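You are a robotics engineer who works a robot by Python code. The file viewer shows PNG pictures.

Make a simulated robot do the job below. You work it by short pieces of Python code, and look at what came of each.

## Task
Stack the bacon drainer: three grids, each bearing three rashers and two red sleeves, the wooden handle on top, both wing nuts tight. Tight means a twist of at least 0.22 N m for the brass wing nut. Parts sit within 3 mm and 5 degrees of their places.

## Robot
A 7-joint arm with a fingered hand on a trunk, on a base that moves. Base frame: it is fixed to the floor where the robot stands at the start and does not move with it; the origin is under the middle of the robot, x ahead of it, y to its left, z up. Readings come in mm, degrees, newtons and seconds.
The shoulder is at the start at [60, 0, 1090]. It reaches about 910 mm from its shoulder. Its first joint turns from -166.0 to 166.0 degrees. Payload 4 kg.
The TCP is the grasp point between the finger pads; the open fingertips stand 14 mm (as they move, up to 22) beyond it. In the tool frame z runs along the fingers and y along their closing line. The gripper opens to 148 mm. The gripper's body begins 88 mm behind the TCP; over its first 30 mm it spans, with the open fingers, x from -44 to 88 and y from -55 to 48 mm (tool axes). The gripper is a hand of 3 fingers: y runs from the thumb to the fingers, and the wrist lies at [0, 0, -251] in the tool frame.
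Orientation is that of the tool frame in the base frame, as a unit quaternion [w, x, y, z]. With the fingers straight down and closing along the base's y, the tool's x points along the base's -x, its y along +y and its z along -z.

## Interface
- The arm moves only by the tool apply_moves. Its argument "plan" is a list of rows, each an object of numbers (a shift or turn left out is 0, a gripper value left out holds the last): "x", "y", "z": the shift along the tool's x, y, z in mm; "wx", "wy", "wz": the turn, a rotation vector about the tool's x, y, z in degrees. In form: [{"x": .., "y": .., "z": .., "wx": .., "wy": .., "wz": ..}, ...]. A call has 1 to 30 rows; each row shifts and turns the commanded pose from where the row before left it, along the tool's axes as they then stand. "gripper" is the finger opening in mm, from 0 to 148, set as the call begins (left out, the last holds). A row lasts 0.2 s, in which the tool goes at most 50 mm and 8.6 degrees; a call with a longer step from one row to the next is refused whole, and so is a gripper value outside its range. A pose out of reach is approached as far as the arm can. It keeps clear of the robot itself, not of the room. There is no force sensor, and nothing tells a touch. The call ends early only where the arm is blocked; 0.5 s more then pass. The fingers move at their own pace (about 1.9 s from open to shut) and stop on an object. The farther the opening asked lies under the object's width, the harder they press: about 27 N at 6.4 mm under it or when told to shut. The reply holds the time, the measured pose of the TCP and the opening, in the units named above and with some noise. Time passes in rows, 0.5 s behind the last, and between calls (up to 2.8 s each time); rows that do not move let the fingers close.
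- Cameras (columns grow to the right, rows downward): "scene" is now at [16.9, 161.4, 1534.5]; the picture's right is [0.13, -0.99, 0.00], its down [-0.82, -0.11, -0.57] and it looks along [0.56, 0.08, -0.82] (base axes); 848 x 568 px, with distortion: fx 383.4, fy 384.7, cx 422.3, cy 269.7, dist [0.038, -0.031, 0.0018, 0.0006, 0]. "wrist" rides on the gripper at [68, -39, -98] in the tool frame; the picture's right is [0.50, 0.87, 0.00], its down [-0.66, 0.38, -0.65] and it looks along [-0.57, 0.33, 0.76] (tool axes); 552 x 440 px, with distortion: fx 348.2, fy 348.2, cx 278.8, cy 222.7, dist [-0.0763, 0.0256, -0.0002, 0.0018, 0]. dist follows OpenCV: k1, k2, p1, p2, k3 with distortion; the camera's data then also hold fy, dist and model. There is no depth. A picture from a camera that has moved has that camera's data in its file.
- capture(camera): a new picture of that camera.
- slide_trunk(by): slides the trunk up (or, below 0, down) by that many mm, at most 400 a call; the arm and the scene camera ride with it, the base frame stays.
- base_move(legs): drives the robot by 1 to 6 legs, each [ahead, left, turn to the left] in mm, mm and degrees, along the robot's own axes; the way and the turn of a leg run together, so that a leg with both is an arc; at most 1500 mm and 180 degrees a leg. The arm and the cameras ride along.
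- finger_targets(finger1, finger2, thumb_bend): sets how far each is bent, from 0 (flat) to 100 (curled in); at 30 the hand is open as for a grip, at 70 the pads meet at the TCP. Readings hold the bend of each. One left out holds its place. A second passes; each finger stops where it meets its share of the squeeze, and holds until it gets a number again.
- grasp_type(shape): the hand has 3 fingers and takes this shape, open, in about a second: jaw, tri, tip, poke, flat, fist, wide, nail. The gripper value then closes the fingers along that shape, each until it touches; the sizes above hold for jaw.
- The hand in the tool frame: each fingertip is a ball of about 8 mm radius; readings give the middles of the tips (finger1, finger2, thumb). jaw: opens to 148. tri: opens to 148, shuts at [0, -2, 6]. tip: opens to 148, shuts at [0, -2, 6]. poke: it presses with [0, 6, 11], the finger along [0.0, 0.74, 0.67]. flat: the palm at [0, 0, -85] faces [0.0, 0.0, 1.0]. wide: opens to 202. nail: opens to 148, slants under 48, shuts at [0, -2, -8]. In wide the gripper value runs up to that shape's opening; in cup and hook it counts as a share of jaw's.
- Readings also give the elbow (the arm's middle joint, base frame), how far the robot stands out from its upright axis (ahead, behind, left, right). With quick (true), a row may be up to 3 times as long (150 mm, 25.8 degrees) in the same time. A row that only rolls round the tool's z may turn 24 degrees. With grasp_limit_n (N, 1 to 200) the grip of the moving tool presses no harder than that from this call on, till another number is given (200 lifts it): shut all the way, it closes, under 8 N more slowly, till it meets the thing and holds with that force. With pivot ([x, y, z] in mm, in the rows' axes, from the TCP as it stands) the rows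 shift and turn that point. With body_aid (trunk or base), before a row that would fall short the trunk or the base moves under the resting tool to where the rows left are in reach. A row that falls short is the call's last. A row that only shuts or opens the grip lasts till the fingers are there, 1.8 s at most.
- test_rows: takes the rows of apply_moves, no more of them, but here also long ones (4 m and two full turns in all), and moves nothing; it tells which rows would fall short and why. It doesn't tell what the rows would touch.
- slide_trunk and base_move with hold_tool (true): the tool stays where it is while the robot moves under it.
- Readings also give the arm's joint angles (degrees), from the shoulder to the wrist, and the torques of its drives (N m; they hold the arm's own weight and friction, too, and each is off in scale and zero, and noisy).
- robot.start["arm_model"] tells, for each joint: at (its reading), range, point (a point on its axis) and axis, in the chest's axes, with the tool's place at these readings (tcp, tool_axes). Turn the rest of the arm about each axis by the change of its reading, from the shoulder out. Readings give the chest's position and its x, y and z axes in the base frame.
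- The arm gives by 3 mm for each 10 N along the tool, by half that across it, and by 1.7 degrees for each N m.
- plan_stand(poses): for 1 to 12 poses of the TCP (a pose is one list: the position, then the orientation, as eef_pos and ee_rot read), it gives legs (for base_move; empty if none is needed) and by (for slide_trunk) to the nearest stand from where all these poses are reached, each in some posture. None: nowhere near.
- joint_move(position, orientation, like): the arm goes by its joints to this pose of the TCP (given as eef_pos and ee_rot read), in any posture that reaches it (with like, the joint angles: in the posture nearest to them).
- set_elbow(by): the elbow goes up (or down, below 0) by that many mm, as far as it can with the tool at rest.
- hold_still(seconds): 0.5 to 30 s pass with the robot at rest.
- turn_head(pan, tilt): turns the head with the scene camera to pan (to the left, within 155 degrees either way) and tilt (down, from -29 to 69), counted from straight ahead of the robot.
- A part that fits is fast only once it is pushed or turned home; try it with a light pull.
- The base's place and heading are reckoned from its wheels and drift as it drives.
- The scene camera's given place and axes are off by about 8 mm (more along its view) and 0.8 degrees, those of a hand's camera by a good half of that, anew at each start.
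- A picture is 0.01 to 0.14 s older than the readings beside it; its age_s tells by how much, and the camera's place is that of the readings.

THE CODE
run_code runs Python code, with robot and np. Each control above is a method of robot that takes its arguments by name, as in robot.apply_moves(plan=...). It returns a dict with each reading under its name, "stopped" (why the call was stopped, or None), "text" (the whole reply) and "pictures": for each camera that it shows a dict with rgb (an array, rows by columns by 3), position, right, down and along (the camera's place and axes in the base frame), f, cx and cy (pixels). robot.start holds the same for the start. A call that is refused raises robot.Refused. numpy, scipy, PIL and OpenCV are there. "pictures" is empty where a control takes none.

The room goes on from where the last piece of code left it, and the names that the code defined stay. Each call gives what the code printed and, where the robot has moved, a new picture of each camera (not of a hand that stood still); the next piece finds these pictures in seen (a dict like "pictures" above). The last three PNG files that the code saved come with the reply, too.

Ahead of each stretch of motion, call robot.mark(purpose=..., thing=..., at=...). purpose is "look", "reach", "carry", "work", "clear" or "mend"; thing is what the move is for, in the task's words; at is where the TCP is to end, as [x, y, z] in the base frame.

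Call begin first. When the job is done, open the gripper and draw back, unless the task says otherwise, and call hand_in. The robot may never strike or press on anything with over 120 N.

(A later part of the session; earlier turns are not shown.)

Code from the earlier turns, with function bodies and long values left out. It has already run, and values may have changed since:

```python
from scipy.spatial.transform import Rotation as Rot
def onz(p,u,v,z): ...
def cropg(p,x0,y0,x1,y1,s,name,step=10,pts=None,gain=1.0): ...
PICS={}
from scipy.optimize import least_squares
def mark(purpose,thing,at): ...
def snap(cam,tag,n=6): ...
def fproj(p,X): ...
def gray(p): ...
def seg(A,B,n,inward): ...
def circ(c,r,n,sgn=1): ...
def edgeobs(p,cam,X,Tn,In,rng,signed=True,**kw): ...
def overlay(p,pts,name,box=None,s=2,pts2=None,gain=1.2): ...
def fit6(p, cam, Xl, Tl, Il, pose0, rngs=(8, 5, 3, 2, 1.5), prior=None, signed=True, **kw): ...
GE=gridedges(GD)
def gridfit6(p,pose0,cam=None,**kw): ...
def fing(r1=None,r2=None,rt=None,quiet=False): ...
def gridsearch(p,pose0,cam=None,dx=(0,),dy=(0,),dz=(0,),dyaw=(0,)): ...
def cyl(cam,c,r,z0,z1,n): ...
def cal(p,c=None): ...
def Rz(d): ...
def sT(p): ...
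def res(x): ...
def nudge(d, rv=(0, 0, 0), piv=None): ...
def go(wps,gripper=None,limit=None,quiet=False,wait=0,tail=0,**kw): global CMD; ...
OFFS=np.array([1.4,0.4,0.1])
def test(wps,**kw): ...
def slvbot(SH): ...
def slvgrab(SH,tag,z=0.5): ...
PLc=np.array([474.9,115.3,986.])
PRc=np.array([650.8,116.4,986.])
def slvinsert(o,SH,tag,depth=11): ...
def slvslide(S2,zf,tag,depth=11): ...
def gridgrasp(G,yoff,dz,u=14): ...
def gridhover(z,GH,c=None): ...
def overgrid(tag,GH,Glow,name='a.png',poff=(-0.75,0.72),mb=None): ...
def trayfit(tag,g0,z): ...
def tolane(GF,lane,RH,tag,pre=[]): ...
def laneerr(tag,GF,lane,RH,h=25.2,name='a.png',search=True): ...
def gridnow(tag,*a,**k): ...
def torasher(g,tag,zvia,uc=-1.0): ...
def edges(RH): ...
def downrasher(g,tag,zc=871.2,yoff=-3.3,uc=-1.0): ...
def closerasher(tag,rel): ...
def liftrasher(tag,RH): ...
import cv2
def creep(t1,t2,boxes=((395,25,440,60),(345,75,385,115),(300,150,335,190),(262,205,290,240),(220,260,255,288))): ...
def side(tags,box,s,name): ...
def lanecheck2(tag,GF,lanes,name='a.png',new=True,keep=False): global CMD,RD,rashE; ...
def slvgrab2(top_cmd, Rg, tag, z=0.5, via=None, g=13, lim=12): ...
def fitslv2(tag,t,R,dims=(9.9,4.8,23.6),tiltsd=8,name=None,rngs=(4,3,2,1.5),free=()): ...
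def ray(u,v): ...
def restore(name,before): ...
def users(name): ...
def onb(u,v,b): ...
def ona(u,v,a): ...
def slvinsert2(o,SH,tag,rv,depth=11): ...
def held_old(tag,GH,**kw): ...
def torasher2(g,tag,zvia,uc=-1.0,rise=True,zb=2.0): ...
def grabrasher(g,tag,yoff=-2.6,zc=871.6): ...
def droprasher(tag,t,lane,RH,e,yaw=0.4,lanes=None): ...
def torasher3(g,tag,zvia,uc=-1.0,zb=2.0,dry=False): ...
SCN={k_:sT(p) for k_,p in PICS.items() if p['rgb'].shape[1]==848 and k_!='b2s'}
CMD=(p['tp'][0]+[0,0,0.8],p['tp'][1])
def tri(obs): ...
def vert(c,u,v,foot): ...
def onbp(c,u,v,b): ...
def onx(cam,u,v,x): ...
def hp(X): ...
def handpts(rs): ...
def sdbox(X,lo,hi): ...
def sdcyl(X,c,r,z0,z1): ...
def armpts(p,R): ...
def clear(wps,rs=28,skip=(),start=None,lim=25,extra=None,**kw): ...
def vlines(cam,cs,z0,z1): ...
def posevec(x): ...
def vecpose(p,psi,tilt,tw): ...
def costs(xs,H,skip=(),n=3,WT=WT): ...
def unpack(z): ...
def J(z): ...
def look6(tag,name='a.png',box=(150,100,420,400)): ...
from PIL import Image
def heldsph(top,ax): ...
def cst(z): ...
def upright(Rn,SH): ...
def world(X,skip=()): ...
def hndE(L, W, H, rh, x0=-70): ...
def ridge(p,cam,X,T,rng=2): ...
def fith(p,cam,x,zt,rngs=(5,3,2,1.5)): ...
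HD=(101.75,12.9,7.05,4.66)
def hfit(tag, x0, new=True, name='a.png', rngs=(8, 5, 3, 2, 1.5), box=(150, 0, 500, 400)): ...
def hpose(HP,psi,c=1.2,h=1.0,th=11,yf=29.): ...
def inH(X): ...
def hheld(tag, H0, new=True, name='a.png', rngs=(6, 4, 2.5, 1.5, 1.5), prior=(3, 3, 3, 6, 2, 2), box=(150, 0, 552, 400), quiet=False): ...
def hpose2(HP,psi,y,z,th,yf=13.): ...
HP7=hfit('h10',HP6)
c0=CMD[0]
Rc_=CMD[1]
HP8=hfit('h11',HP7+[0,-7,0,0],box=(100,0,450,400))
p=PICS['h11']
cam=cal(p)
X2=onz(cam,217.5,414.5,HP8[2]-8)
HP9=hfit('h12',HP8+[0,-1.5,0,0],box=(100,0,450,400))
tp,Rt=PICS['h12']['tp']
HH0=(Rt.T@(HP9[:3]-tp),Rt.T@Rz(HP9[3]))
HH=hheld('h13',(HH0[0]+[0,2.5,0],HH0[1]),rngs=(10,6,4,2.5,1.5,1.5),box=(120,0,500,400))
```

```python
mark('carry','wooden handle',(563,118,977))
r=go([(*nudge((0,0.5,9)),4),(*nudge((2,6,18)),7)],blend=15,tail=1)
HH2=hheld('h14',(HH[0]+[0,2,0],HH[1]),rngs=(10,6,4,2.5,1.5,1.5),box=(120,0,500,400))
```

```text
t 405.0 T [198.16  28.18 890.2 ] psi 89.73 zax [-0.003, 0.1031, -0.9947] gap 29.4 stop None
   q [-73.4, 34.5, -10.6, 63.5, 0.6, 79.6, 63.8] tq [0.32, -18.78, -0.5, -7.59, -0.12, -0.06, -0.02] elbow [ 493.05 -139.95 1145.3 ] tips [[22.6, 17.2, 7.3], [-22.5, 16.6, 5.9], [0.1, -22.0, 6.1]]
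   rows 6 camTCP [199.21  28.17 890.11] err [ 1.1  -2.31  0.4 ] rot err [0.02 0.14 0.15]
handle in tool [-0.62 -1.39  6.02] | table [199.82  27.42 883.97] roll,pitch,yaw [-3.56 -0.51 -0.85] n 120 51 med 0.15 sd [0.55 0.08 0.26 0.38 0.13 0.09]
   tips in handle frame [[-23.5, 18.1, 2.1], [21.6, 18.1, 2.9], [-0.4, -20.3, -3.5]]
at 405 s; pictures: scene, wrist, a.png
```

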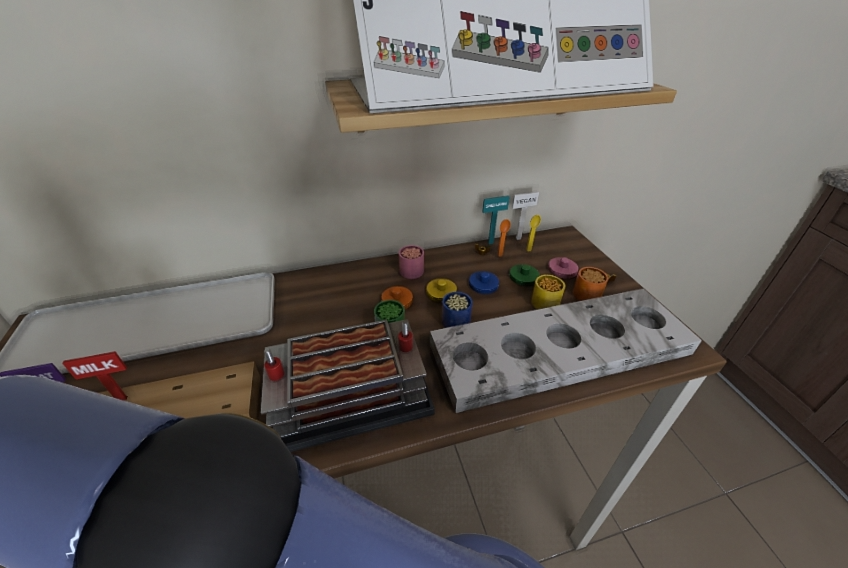

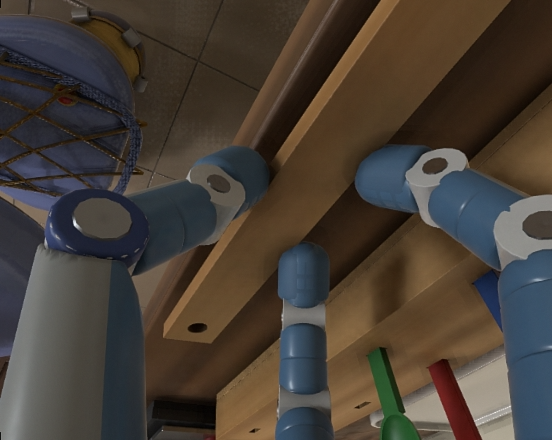

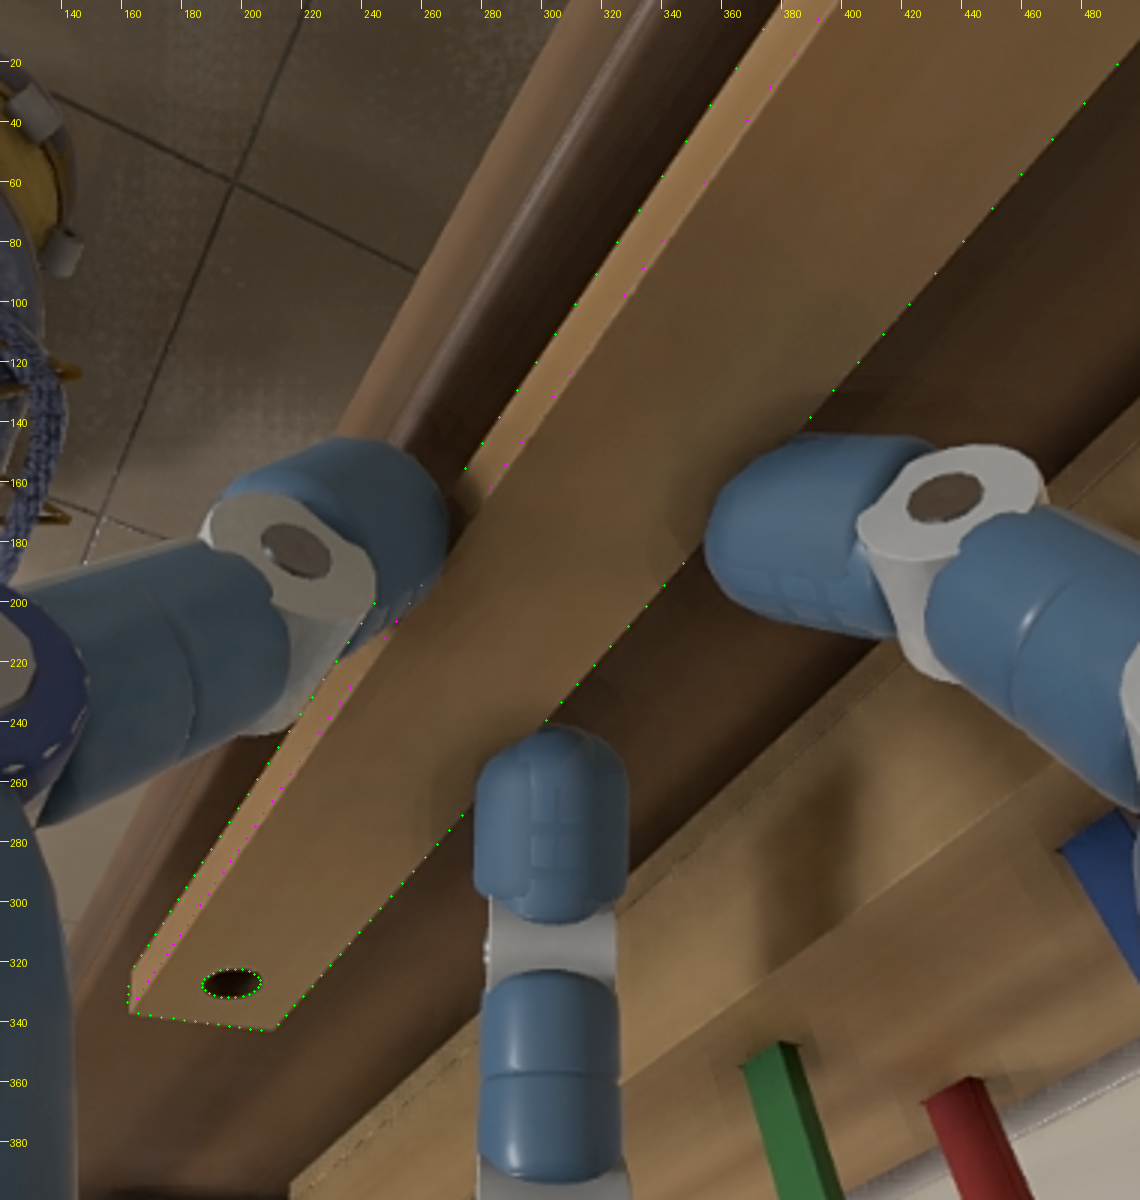

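```python
r=go([(*nudge((40,22,14),(2,0,0.6)),16)],blend=25,tail=1)
HH3=hheld('h15',HH2,name=None)
HH2b=hheld('h14',HH2,new=False,name=None)
print('change',HH3[0]-HH2b[0],np.degrees(Rot.from_matrix(HH2b[1].T@HH3[1]).as_rotvec()))
```

```text
t 406.5 T [238.75  52.52 902.5 ] psi 89.38 zax [0.0043, 0.1389, -0.9903] gap 29.4 stop None
   q [-71.5, 28.5, -11.6, 71.3, -1.5, 76.9, 60.3] tq [0.53, -17.2, -0.55, -7.66, -0.14, -0.03, -0.03] elbow [ 524.13 -143.99 1167.3 ] tips [[22.6, 17.2, 7.3], [-22.5, 16.6, 5.9], [0.1, -22.0, 6.1]]
   rows 6 camTCP [240.51  52.46 902.05] err [ 2.39 -0.03 -1.66] rot err [-0.03 -0.28  0.04]
handle in tool [-0.34 -1.37  5.8 ] | table [240.89  51.91 896.11] roll,pitch,yaw [-2.1  -0.85 -0.36] n 121 52 med 0.13 sd [0.52 0.08 0.24 0.33 0.12 0.08]
   tips in handle frame [[-23.2, 18.1, 2.0], [21.9, 18.1, 2.8], [-0.1, -20.3, -3.9]]
handle in tool [-0.58 -1.39  6.01] | table [199.78  27.42 883.98] roll,pitch,yaw [-3.57 -0.51 -0.85] n 120 51 med 0.14 sd [0.55 0.08 0.26 0.38 0.13 0.09]
   tips in handle frame [[-23.5, 18.1, 2.1], [21.6, 18.1, 2.9], [-0.4, -20.3, -3.5]]
change [ 0.24  0.03 -0.21] [-0.48  0.08  0.02]
at 407 s; pictures: scene, wrist
```

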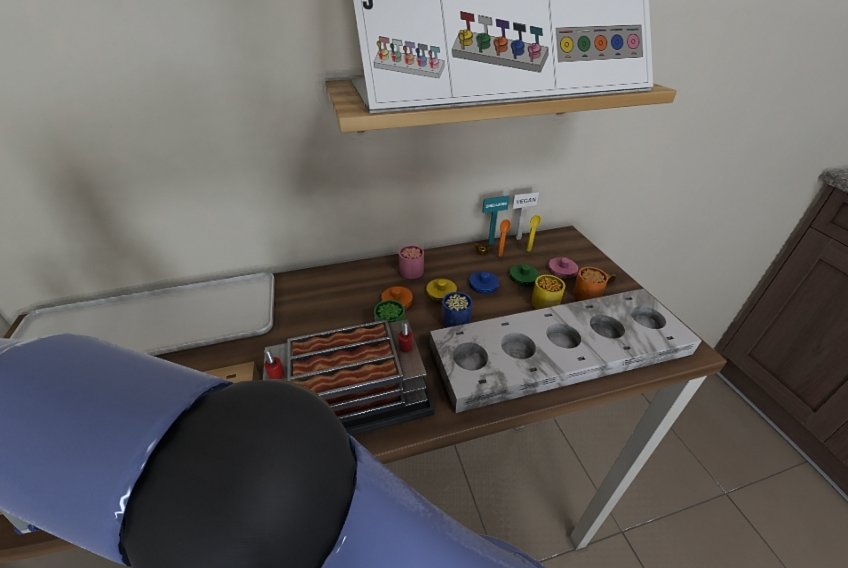

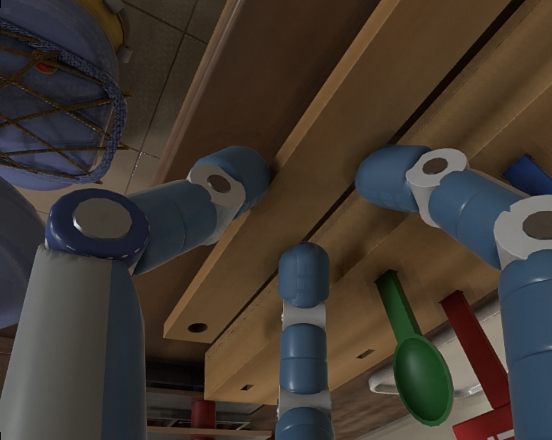

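```python
def hto(c,yaw,HH,off=OFFS):
    Rt=Rz(yaw)@HH[1].T; return np.array(c,float)-Rt@HH[0]-off,Rt
HS=np.array([[*(HH3[0]+HH3[1]@[x,y,-4]),4.5] for x in np.linspace(-98,98,25) for y in(-9,9)])
wps=[(*hto((285,56,962),0,HH3),28),(*hto((375,72,1008),0.2,HH3),36),(*hto((520,108,1012),0.38,HH3),36),(*hto((563,115.6,1003),0.38,HH3),14)]
clear(wps,rs=(28,28,22),extra=HS,lim=30); test(wps)
```

```text
15 rows; reach 480 elbow [ 703. -220. 1231.]
   posts     9.1 by held at row 14 [ 561.  116. 1009.]
   block    18.0 by f2d at row 0 [239.  53. 905.]
   lspoons  20.0 by f1m at row 1 [250.  53. 921.]
   table    26.7 by thn at row 0 [239.  53. 905.]
15 every row is in reach
at 407 s; pictures: scene, wrist
```

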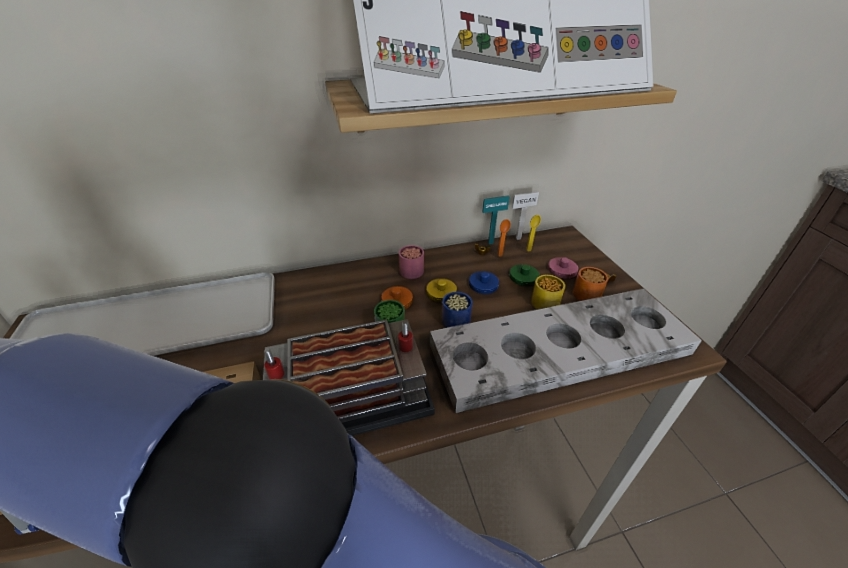

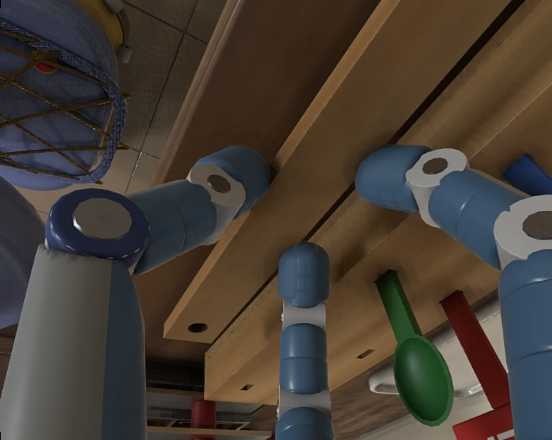

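```python
r=go(wps,tail=1)
HH4=hheld('h16',HH3,name='b.png',box=(120,0,500,400))
p=PICS['h16']; cam=cal(p)
t,R=gridsearch(p,(np.array([563.0,115.6,938.4]),Rz(0.35)),dx=(-3,-1.5,0,1.5,3),dy=np.arange(-3,3.1,1),dz=(-1.5,0,1.5))
t,R,info=gridfit6(p,(t,R),rngs=(4,3,2,1.5),prior=np.array([3,3,2,.15,.15,1])); print(t,np.degrees(Rot.from_matrix(R).as_rotvec()),info)
```

```text
t 409.8 T [ 562.01  114.29 1006.8 ] psi 88.78 zax [-0.0148, 0.1724, -0.9849] gap 29.3 stop None
   q [-58.6, -8.9, -28.0, 99.7, -8.6, 79.2, 29.5] tq [0.61, -5.45, 1.86, -7.68, -0.15, -0.11, 0.0] elbow [ 726.54 -212.05 1225.7 ] tips [[22.6, 17.2, 7.3], [-23.0, 15.5, 5.9], [0.1, -22.0, 6.1]]
   rows 16 camTCP [ 561.87  114.14 1005.21] err [ 0.56 -1.39 -3.64] rot err [-0.03  0.03 -0.14]
handle in tool [-0.18 -1.27  5.54] | table [562.   113.86 999.53] roll,pitch,yaw [-1.23  0.18  0.32] n 115 48 med 0.08 sd [0.48 0.08 0.22 0.28 0.11 0.08]
   tips in handle frame [[-23.1, 18.1, 2.0], [22.6, 16.9, 2.8], [0.0, -20.2, -4.6]]
[564.8  115.64 937.11] [-0.07 -0.03  0.31] {'med': 0.16560352159533795, 'n': 73, 'sd': array([0.54, 0.06, 0.2 , 0.21, 0.15, 0.06])}
at 410 s; pictures: scene, wrist, b.png
```

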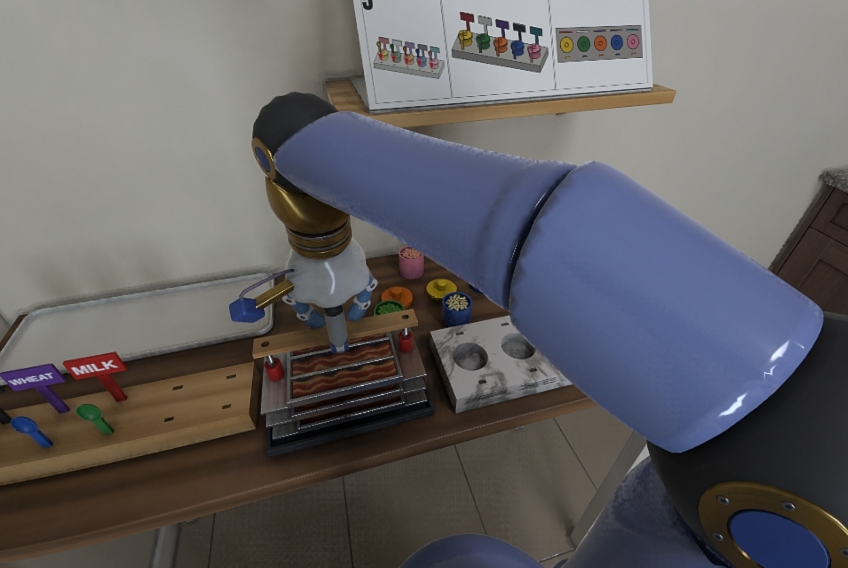

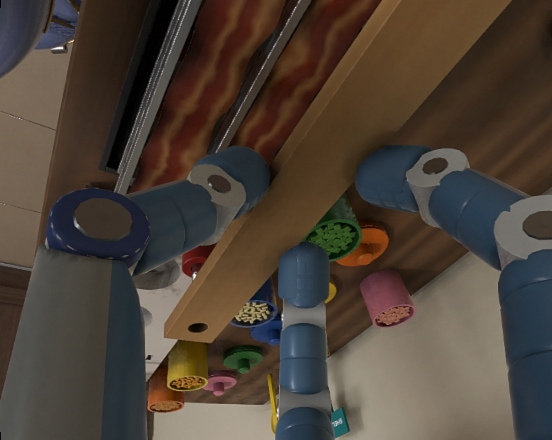

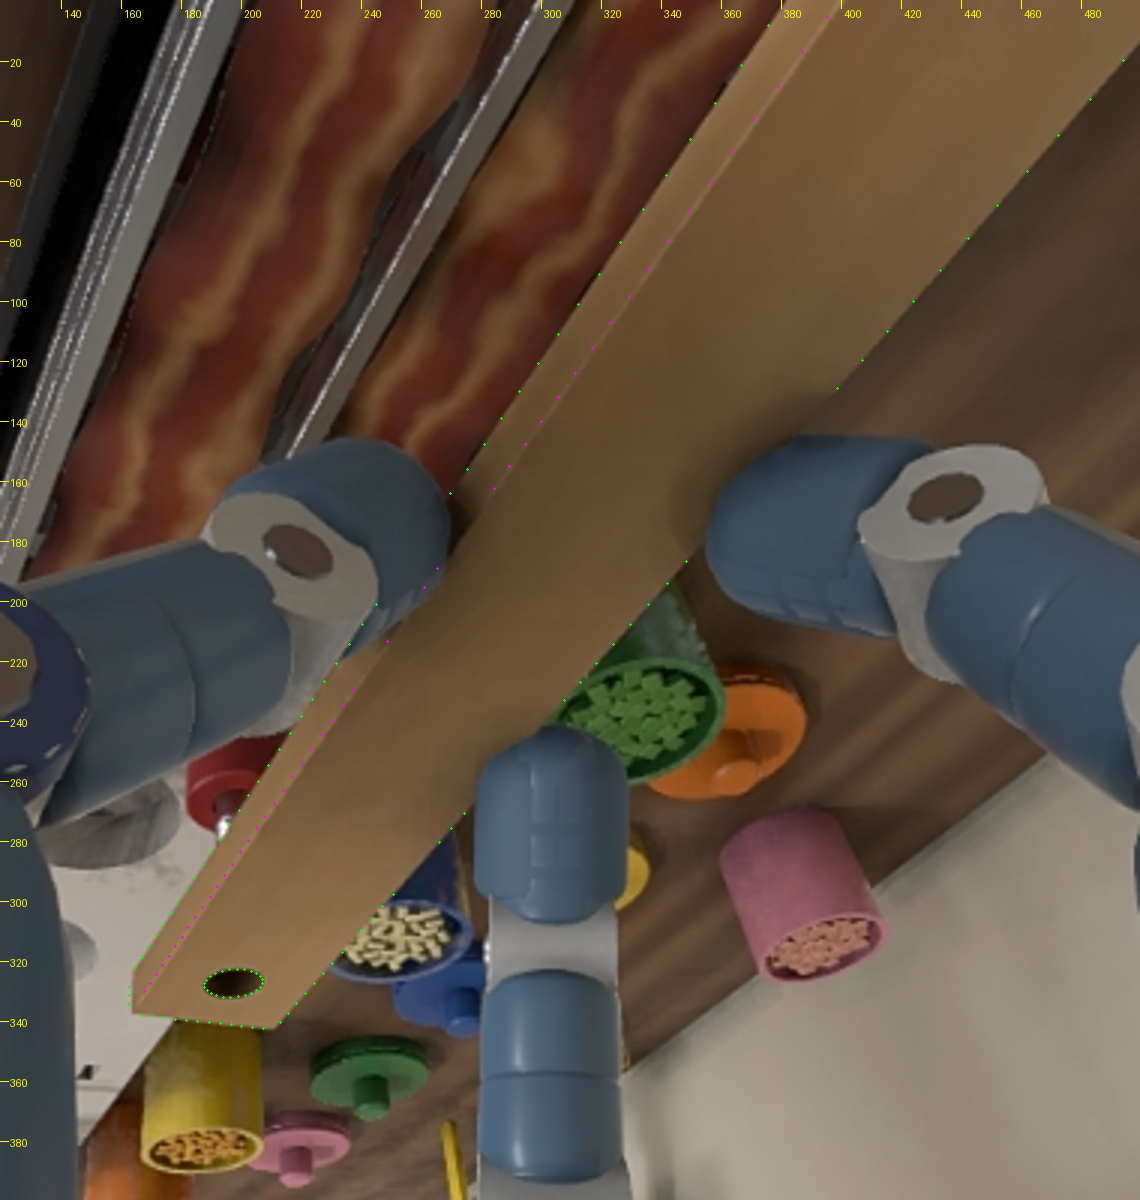

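```python
ps=snap('scene','h16s',12); SCN['h16s']=sT(ps)
cropg(ps,245,330,295,390,14,'a.png',step=5,gain=1.2); cropg(ps,382,300,432,360,14,'b.png',step=5,gain=1.2)
a=Image.open('a.png'); b=Image.open('b.png'); im=Image.new('RGB',(a.width*2,a.height)); im.paste(a,(0,0)); im.paste(b,(a.width,0)); im.save('a.png')
cropg(PICS['h16'],165,235,235,340,10,'b.png',step=5,gain=1.4)
```

```text
at 410 s; pictures: a.png, b.png
```

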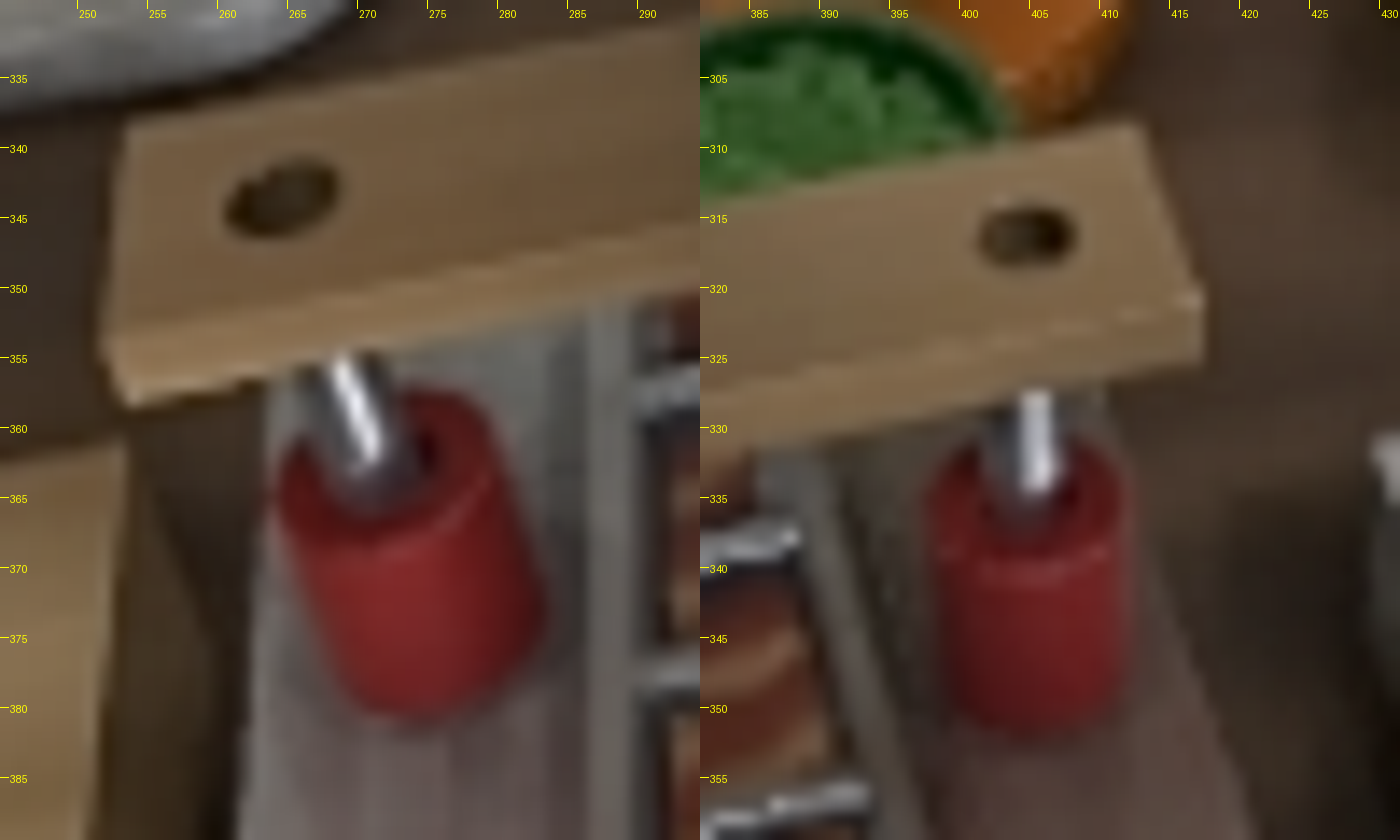

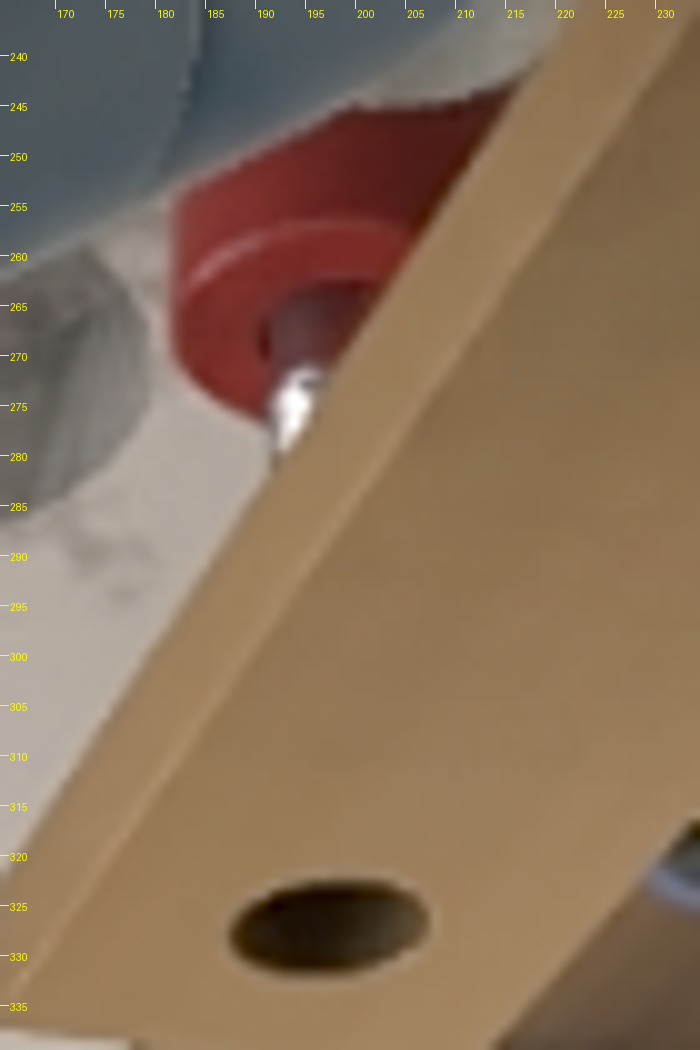

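```python
p1=PICS['h1s']; c1=SCN['h1s']; p2=PICS['h16s']; c2=SCN['h16s']; print(c1['position'],c2['position'])
g1=p1['rgb'].astype(np.float32).mean(-1); g2=p2['rgb'].astype(np.float32).mean(-1)
for box in[(255,380,300,440),(400,355,470,420)]:
    x0,y0,x1,y1=box; w=cv2.createHanningWindow((x1-x0,y1-y0),cv2.CV_32F); print('shift',cv2.phaseCorrelate(g1[y0:y1,x0:x1].copy(),g2[y0:y1,x0:x1].copy(),w))
def fitcirc(p,cam,c,z,r,sgn,rngs=(3,2,1.5),chan=None,signed=True):
    c=np.array(c[:2],float)
    for rng in rngs:
        E=circ((*c,z),r,32,sgn); q,n,ok=edgeobs(p,cam,E[:,:3],E[:,3:6],E[:,6:],rng,signed,minc=2,usemask=False,chan=chan)
        so=least_squares(lambda x:np.r_[(((fproj(cam,circ((x[0],x[1],z),x[2],32)[:,:3])-q)*n).sum(1))[ok]/.3],[*c,r],loss='cauchy'); c=so.x[:2]
    return so.x,ok.sum()
for uv in[(264.6,343.7),(404.8,316.3)]:
    X=onz(c2,*uv,1000.8); print('hole',X,fitcirc(p2,c2,X,1000.8,4.7,1,rngs=(1.5,1.5)))
cropg(p1,245,330,295,390,14,'a.png',step=5,gain=1.2); cropg(p1,382,300,432,360,14,'b.png',step=5,gain=1.2)
ims=[]
for P_,box in[(PLc,(245,335,295,390)),(PRc,(382,305,432,360))]:
    E=np.vstack([circ((*P_[:2],985.3),4,20),circ((*P_[:2],962.3),9.65,30),circ((*P_[:2],938.4),9.65,30)])
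    overlay(p1,fproj(c1,E[:,:3]),'a.png',box,14); ims.append(Image.open('a.png').copy())
im=Image.new('RGB',(ims[0].width*2,ims[0].height)); im.paste(ims[0],(0,0)); im.paste(ims[1],(ims[0].width,0)); im.save('a.png')
```

```text
[ 573.02 -240.92 1360.8 ] [ 573.33 -240.91 1360.7 ]
shift ((0.03594692673685884, 0.1670027020123861), 0.7154063185939082)
shift ((-0.0968502029847329, 0.14379339075735942), 0.8936909600908374)
hole [ 474.23  114.74 1000.8 ] (array([474.46, 114.52,   4.37]), np.int64(32))
hole [ 649.42  113.16 1000.8 ] (array([649.34, 112.89,   4.15]), np.int64(32))
at 410 s; pictures: b.png, a.png
```

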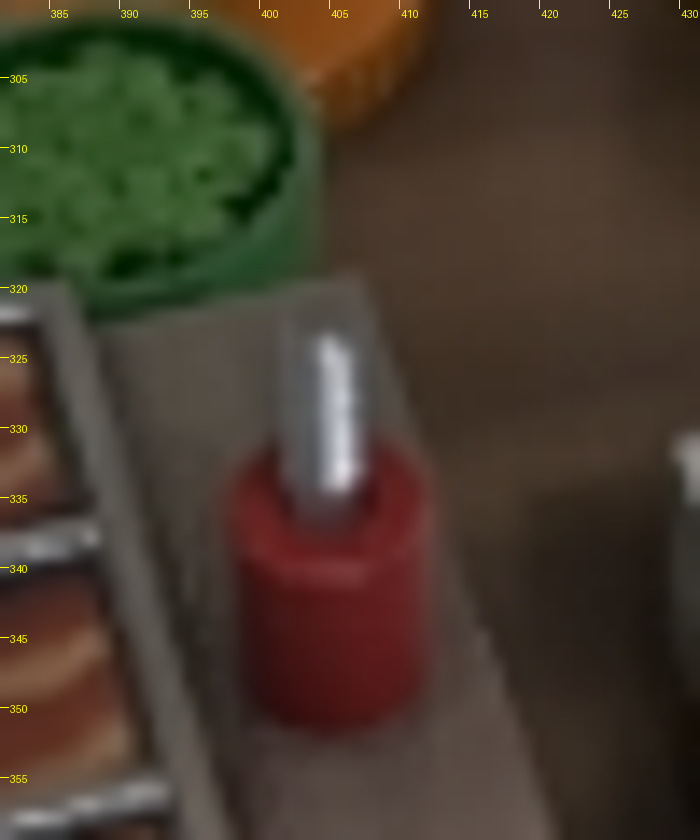

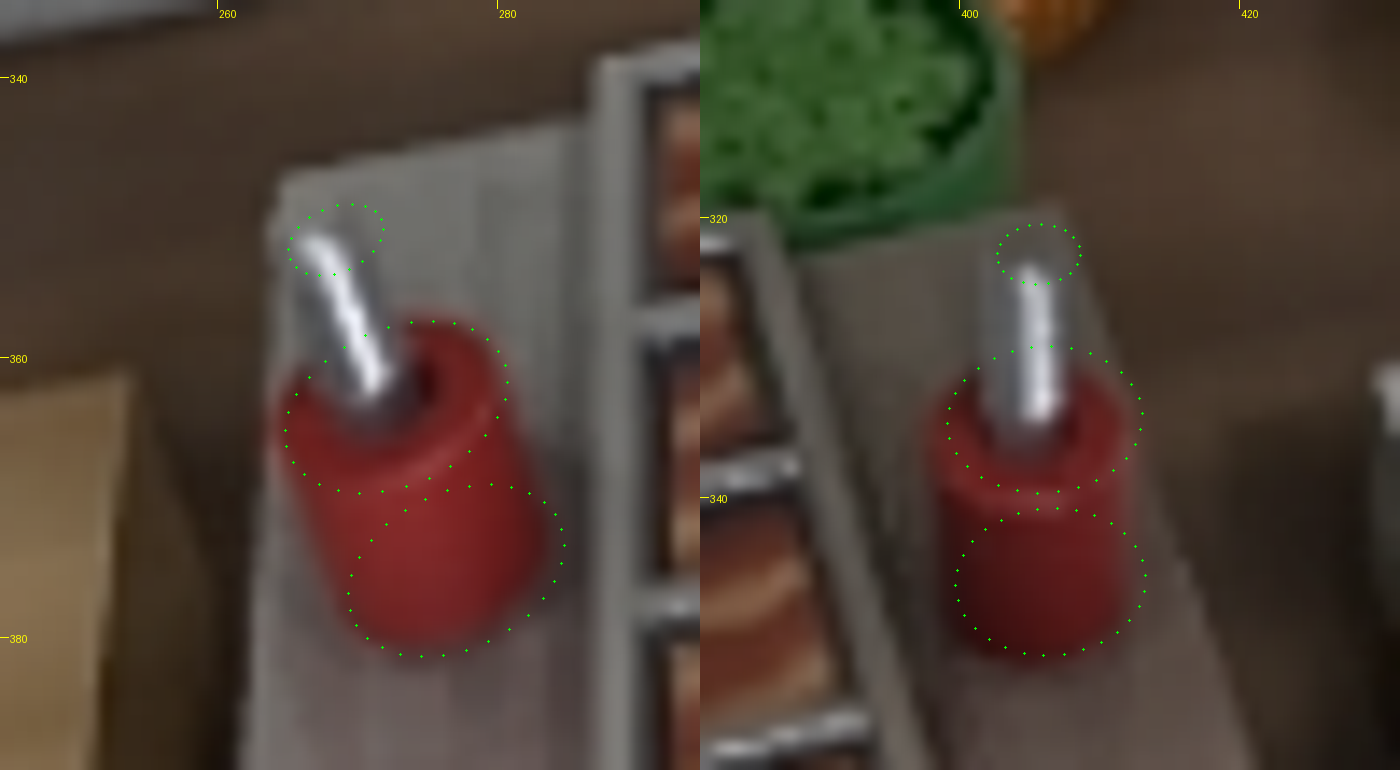

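```python
p=PICS['h16']; cam=cal(p); tp,Rt=p['tp']; zs=t[2]+23.9
pts=[(183,263),(187,259.8),(192,257.5),(198,256.6),(203,257.2),(181.6,268),(183.5,272.5),(187,275.3),(190,276.8)]
Q=np.array([onz(cam,u,v,zs)[:2] for u,v in pts]); so=least_squares(lambda c:np.linalg.norm(Q-c,axis=1)-9.5,Q.mean(0)+[2,3]); print('sleeve',so.x,so.fun.round(2))
Q=np.array([onz(cam,u,v,zs)[:2] for u,v in[(190.3,269),(192,265),(196,263),(200,262.8)]]); so2=least_squares(lambda c:np.linalg.norm(Q-c,axis=1)-4.78,so.x); print('bore',so2.x,so2.fun.round(2))
hR=tp+Rt@(HH4[0]+HH4[1]@[88,0,-8]); hL=tp+Rt@(HH4[0]+HH4[1]@[-88,0,-8]); print('holes',hL,hR,'grid holes',t+R@[-88,0,0],t+R@[88,0,0])
E=np.vstack([circ((*so.x,zs),9.65,30),circ((*so.x,zs),4.78,20),cyl(cam,so.x,4,zs,zs+23,12),circ((*so.x,zs+5.8),4,20)])
overlay(p,fproj(cam,E[:,:3]),'a.png',(165,235,235,340),10,gain=1.4)
# scene: joint look at handle and grid
c2=SCN['h16s']; p2=PICS['h16s']; gray(p2); p2['fm'][:]=False
tg_,Rg_,info=fit6(p2,c2,GE[:,:3],GE[:,3:6],GE[:,6:9],(np.array([561.6,115.2,938.4]),Rz(0.3)),rngs=(2,1.5,1.5),prior=np.array([3,3,.1,.05,.05,1]),signed=False); print('scene grid',tg_,np.degrees(Rot.from_matrix(Rg_).as_rotvec()),info)
L,W,H,rh=HD
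Eh=np.vstack([seg((-100,W,0),(-45,W,0),12,(0,-1,0)),seg((45,W,0),(100,W,0),12,(0,-1,0)),seg((-100,-W,-7.6),(-20,-W,-7.6),15,(0,1,0)),seg((20,-W,-7.6),(100,-W,-7.6),15,(0,1,0)),seg((L,-W+2,0),(L,W-2,0),8,(-1,0,0)),seg((-L,-W+2,0),(-L,W-2,0),8,(1,0,0)),circ((88,0,0),4.4,16),circ((-88,0,0),4.4,16)])
th_,Rh_,info=fit6(p2,c2,Eh[:,:3],Eh[:,3:6],Eh[:,6:9],(np.array([561.8,113.8,1000.8]),Rot.from_rotvec(np.radians([-1.2,.18,0])).as_matrix()),rngs=(2,1.5,1.5),prior=np.array([3,3,.1,.1,.05,1]),signed=False); print('scene handle',th_,np.degrees(Rot.from_matrix(Rh_).as_rotvec()),info)
overlay(p2,fproj(c2,Eh[:,:3]@Rh_.T+th_),'b.png',(245,295,435,425),6,pts2=fproj(c2,GE[:,:3]@Rg_.T+tg_))
```

```text
sleeve [651.51 115.68] [ 0.01 -0.06  0.16  0.19 -0.08 -0.15 -0.06  0.04  0.26]
bore [651.84 115.98] [ 0.01 -0.05  0.07 -0.03]
holes [473.98 113.2  991.81] [649.97 114.18 991.25] grid holes [476.81 115.15 937.06] [652.8  116.12 937.15]
scene grid [560.69 115.38 938.4 ] [ 0.01  0.03 -0.51] {'med': 0.14920901434756856, 'n': 222, 'sd': array([0.08, 0.11, 0.1 , 0.05, 0.08, 0.09])}
scene handle [561.89 115.31 999.22] [-1.19  0.18 -0.31] {'med': 0.1072299980825958, 'n': 102, 'sd': array([0.11, 0.38, 0.38, 0.1 , 0.05, 0.09])}
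at 410 s; pictures: a.png, b.png
```

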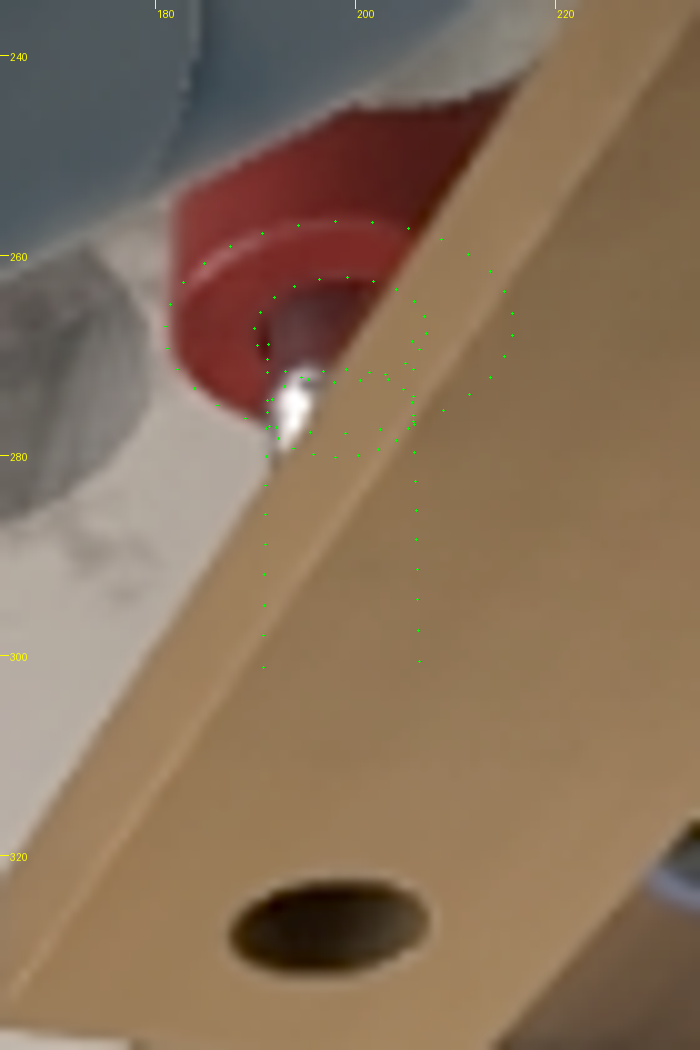

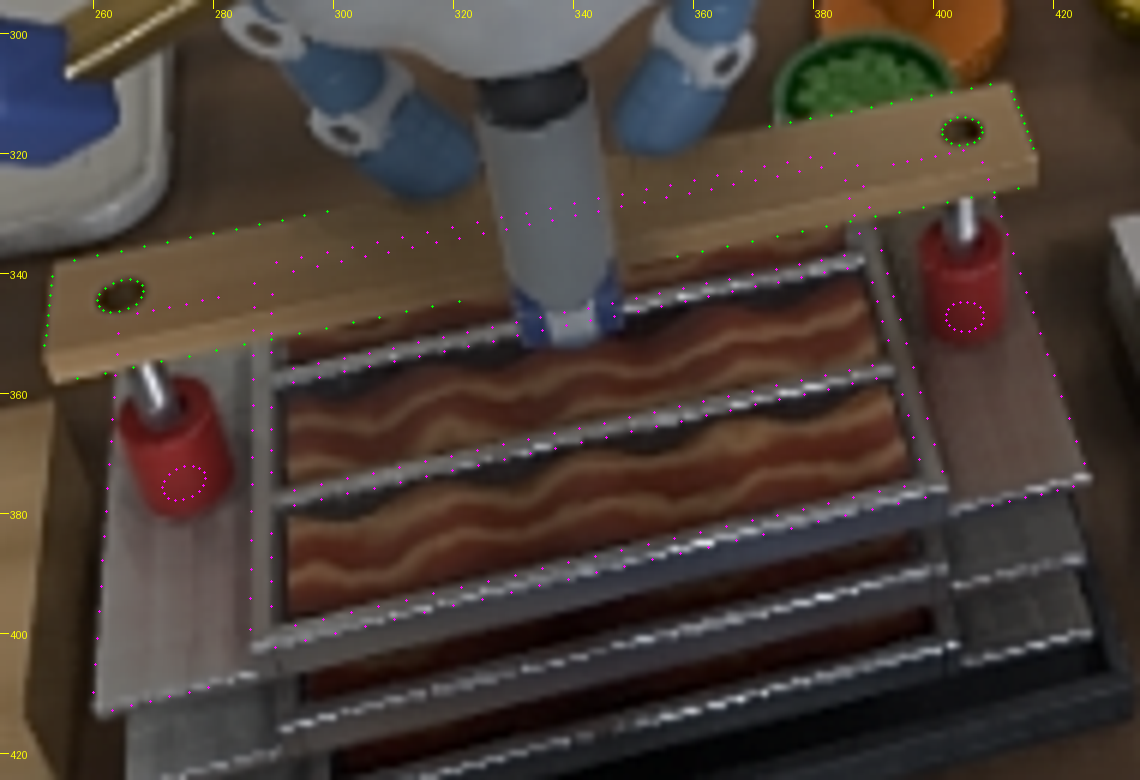

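```python
def hcheck(tag,HH,name='a.png'):
    HHn=hheld(tag,HH,name=None); p=PICS[tag]; tp,Rt=p['tp']
    t,R=gridsearch(p,(np.array([563.0,115.6,937.8]),Rz(0.35)),dx=(0,),dy=np.arange(-3,3.1,1),dz=(-1.5,0,1.5))
    t,R,info=gridfit6(p,(t,R),rngs=(4,3,2,1.5),prior=np.array([3,3,2,.15,.15,1])); c=tp+Rt@HHn[0]; rv=np.degrees(Rot.from_matrix(Rt@HHn[1]).as_rotvec()); yg=np.degrees(Rot.from_matrix(R).as_rotvec())[2]
    db=t[1]-0.45-(tp+Rt@(HHn[0]+HHn[1]@[0,0,-8]))[1]; hz=c[2]-t[2]+938.4
    print('wrist: grid',t,'yaw %.2f n %d | need db %.2f dyaw %.2f | underside z %.1f'%(yg,info['n'],db,yg+0.04-rv[2],hz-8))
    p2=snap('scene',tag+'s',10); c2=SCN[tag+'s']=sT(p2); gray(p2); p2['fm'][:]=False
    tg_,Rg_,i1=fit6(p2,c2,GE[:,:3],GE[:,3:6],GE[:,6:9],(np.array([560.7,115.4,938.4]),Rz(-0.5)),rngs=(2,1.5,1.5),prior=np.array([3,3,.1,.05,.05,1]),signed=False)
    th_,Rh_,i2=fit6(p2,c2,Eh[:,:3],Eh[:,3:6],Eh[:,6:9],(np.array([tg_[0]+1,tg_[1]-db,hz-1]),Rot.from_rotvec(np.radians([rv[0],rv[1],-.4])).as_matrix()),rngs=(3,2,1.5,1.5),prior=np.array([3,3,1,.1,.05,1]),signed=False)
    print('scene: grid',tg_,'handle',th_,'need da %.2f dyaw %.2f'%(tg_[0]+0.3+0.01*(th_[2]-938)-th_[0],np.degrees(Rot.from_matrix(Rg_@Rh_.T).as_rotvec())[2]),i2['n'],round(i2['med'],2))
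    if name: overlay(p2,fproj(c2,Eh[:,:3]@Rh_.T+th_),name,(245,295,435,400),6)
    return HHn
pv=HH4[0]+HH4[1]@[0,0,-8]
r=go([(*nudge((0,1.4,-4.0),(1.2,-0.15,-0.05),pv),2.5)],blend=8,tail=1)
HH5=hcheck('h17',HH4)
```

```text
t 410.8 T [ 560.99  115.82 1004.2 ] psi 88.69 zax [-0.018, 0.1924, -0.9811] gap 29.3 stop None
   q [-58.6, -9.7, -27.4, 101.0, -9.5, 77.7, 30.4] tq [0.46, -4.75, 1.16, -7.56, -0.03, -0.15, -0.06] elbow [ 729.19 -214.06 1226.  ] tips [[22.6, 17.2, 7.3], [-23.0, 15.5, 5.9], [0.1, -22.0, 6.1]]
   rows 4 camTCP [ 561.74  115.28 1003.14] err [ 0.47 -1.36 -1.72] rot err [-0.1   0.37 -0.03]
handle in tool [-0.13 -1.28  5.51] | table [561.81 115.09 997.49] roll,pitch,yaw [-0.21  0.38  0.38] n 113 50 med 0.09 sd [0.5  0.08 0.23 0.28 0.11 0.08]
   tips in handle frame [[-23.0, 18.1, 2.0], [22.6, 16.9, 2.8], [0.1, -20.2, -4.7]]
wrist: grid [562.2  116.38 937.52] yaw 0.35 n 71 | need db 0.87 dyaw 0.00 | underside z 990.4
scene: grid [560.68 115.31 938.38] handle [561.27 115.67 996.89] need da 0.30 dyaw -0.30 101 0.12
at 411 s; pictures: scene, wrist, a.png
```

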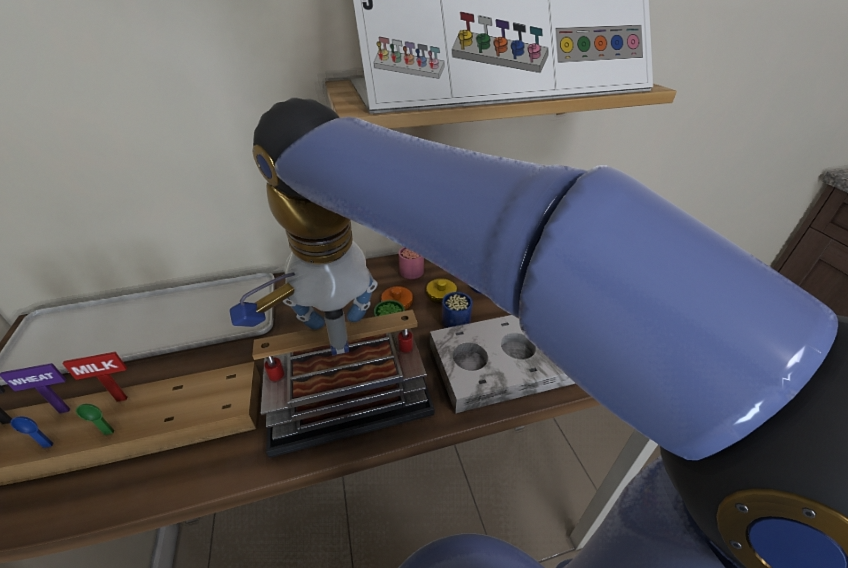

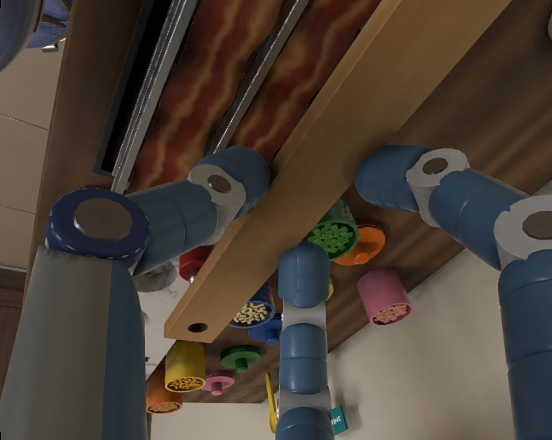

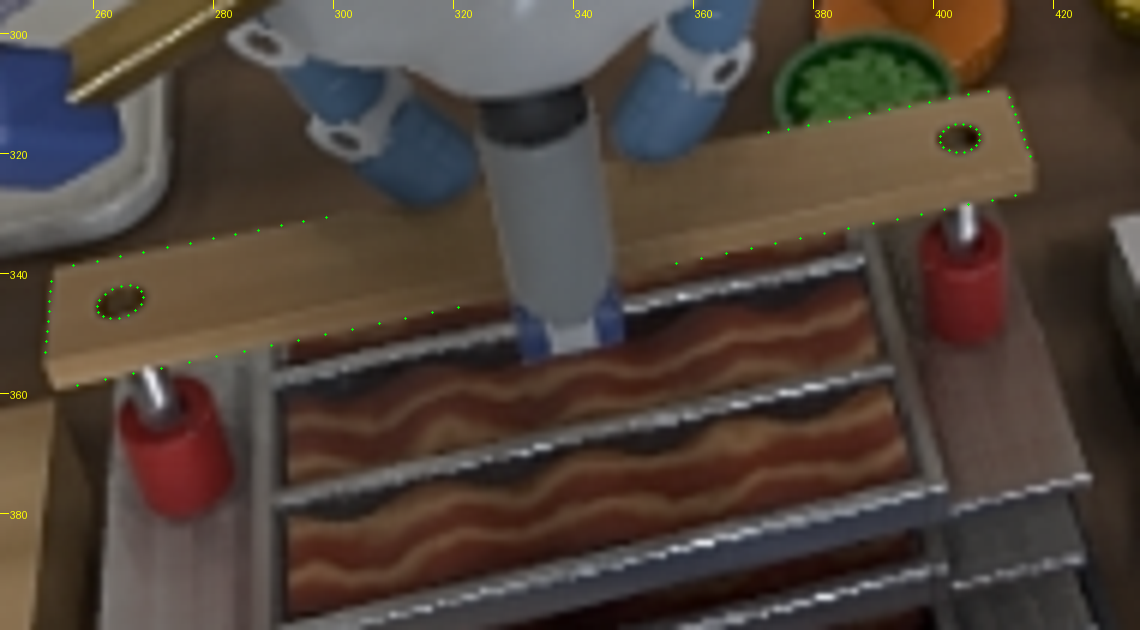

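```python
pv=HH5[0]+HH5[1]@[0,0,-8]; rv=(0.2,-0.2,-0.1)
r=go([(*nudge((0.5,0.9,-1.2),rv,pv),1.5),(*nudge((0.5,0.9,-7.0),rv,pv),2.2)],blend=6,tail=1)
HH6=hcheck('h18',HH5)
print('change in grip',HH6[0]-HH5[0],np.degrees(Rot.from_matrix(HH5[1].T@HH6[1]).as_rotvec()))
cropg(PICS['h18'],150,235,250,350,9,'b.png',step=10,gain=1.5)
```

```text
t 412.4 T [562.13 114.35 996.2 ] psi 88.60 zax [-0.0075, 0.1982, -0.9801] gap 28.0 stop None
   q [-58.5, -9.8, -27.0, 102.5, -10.2, 76.4, 30.9] tq [0.85, -4.79, 0.84, -7.96, -0.44, -0.6, -0.03] elbow [ 729.19 -214.06 1226.  ] tips [[22.4, 16.2, 7.2], [-23.0, 13.7, 6.2], [0.1, -22.0, 6.1]]
   rows 6 camTCP [562.5  113.78 995.7 ] err [ 0.78 -3.71 -2.16] rot err [0.01 0.02 0.04]
handle in tool [10.38 -1.79  3.45] | table [552.14 112.48 991.99] roll,pitch,yaw [-6.95 -2.32 -2.11] n 73 41 med 0.18 sd [0.97 0.12 0.38 0.44 0.22 0.17]
   tips in handle frame [[-13.0, 17.5, 2.6], [32.4, 17.6, 1.0], [11.0, -17.7, -9.3]]
wrist: grid [562.7  115.12 937.74] yaw 0.29 n 91 | need db 3.16 dyaw 2.43 | underside z 984.7
scene: grid [560.65 115.25 938.38] handle [560.17 111.25 988.79] need da 1.29 dyaw 1.59 63 0.32
change in grip [10.51 -0.51 -2.05] [-7.06 -2.13 -2.44]
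at 412 s; pictures: scene, wrist, a.png, b.png
```

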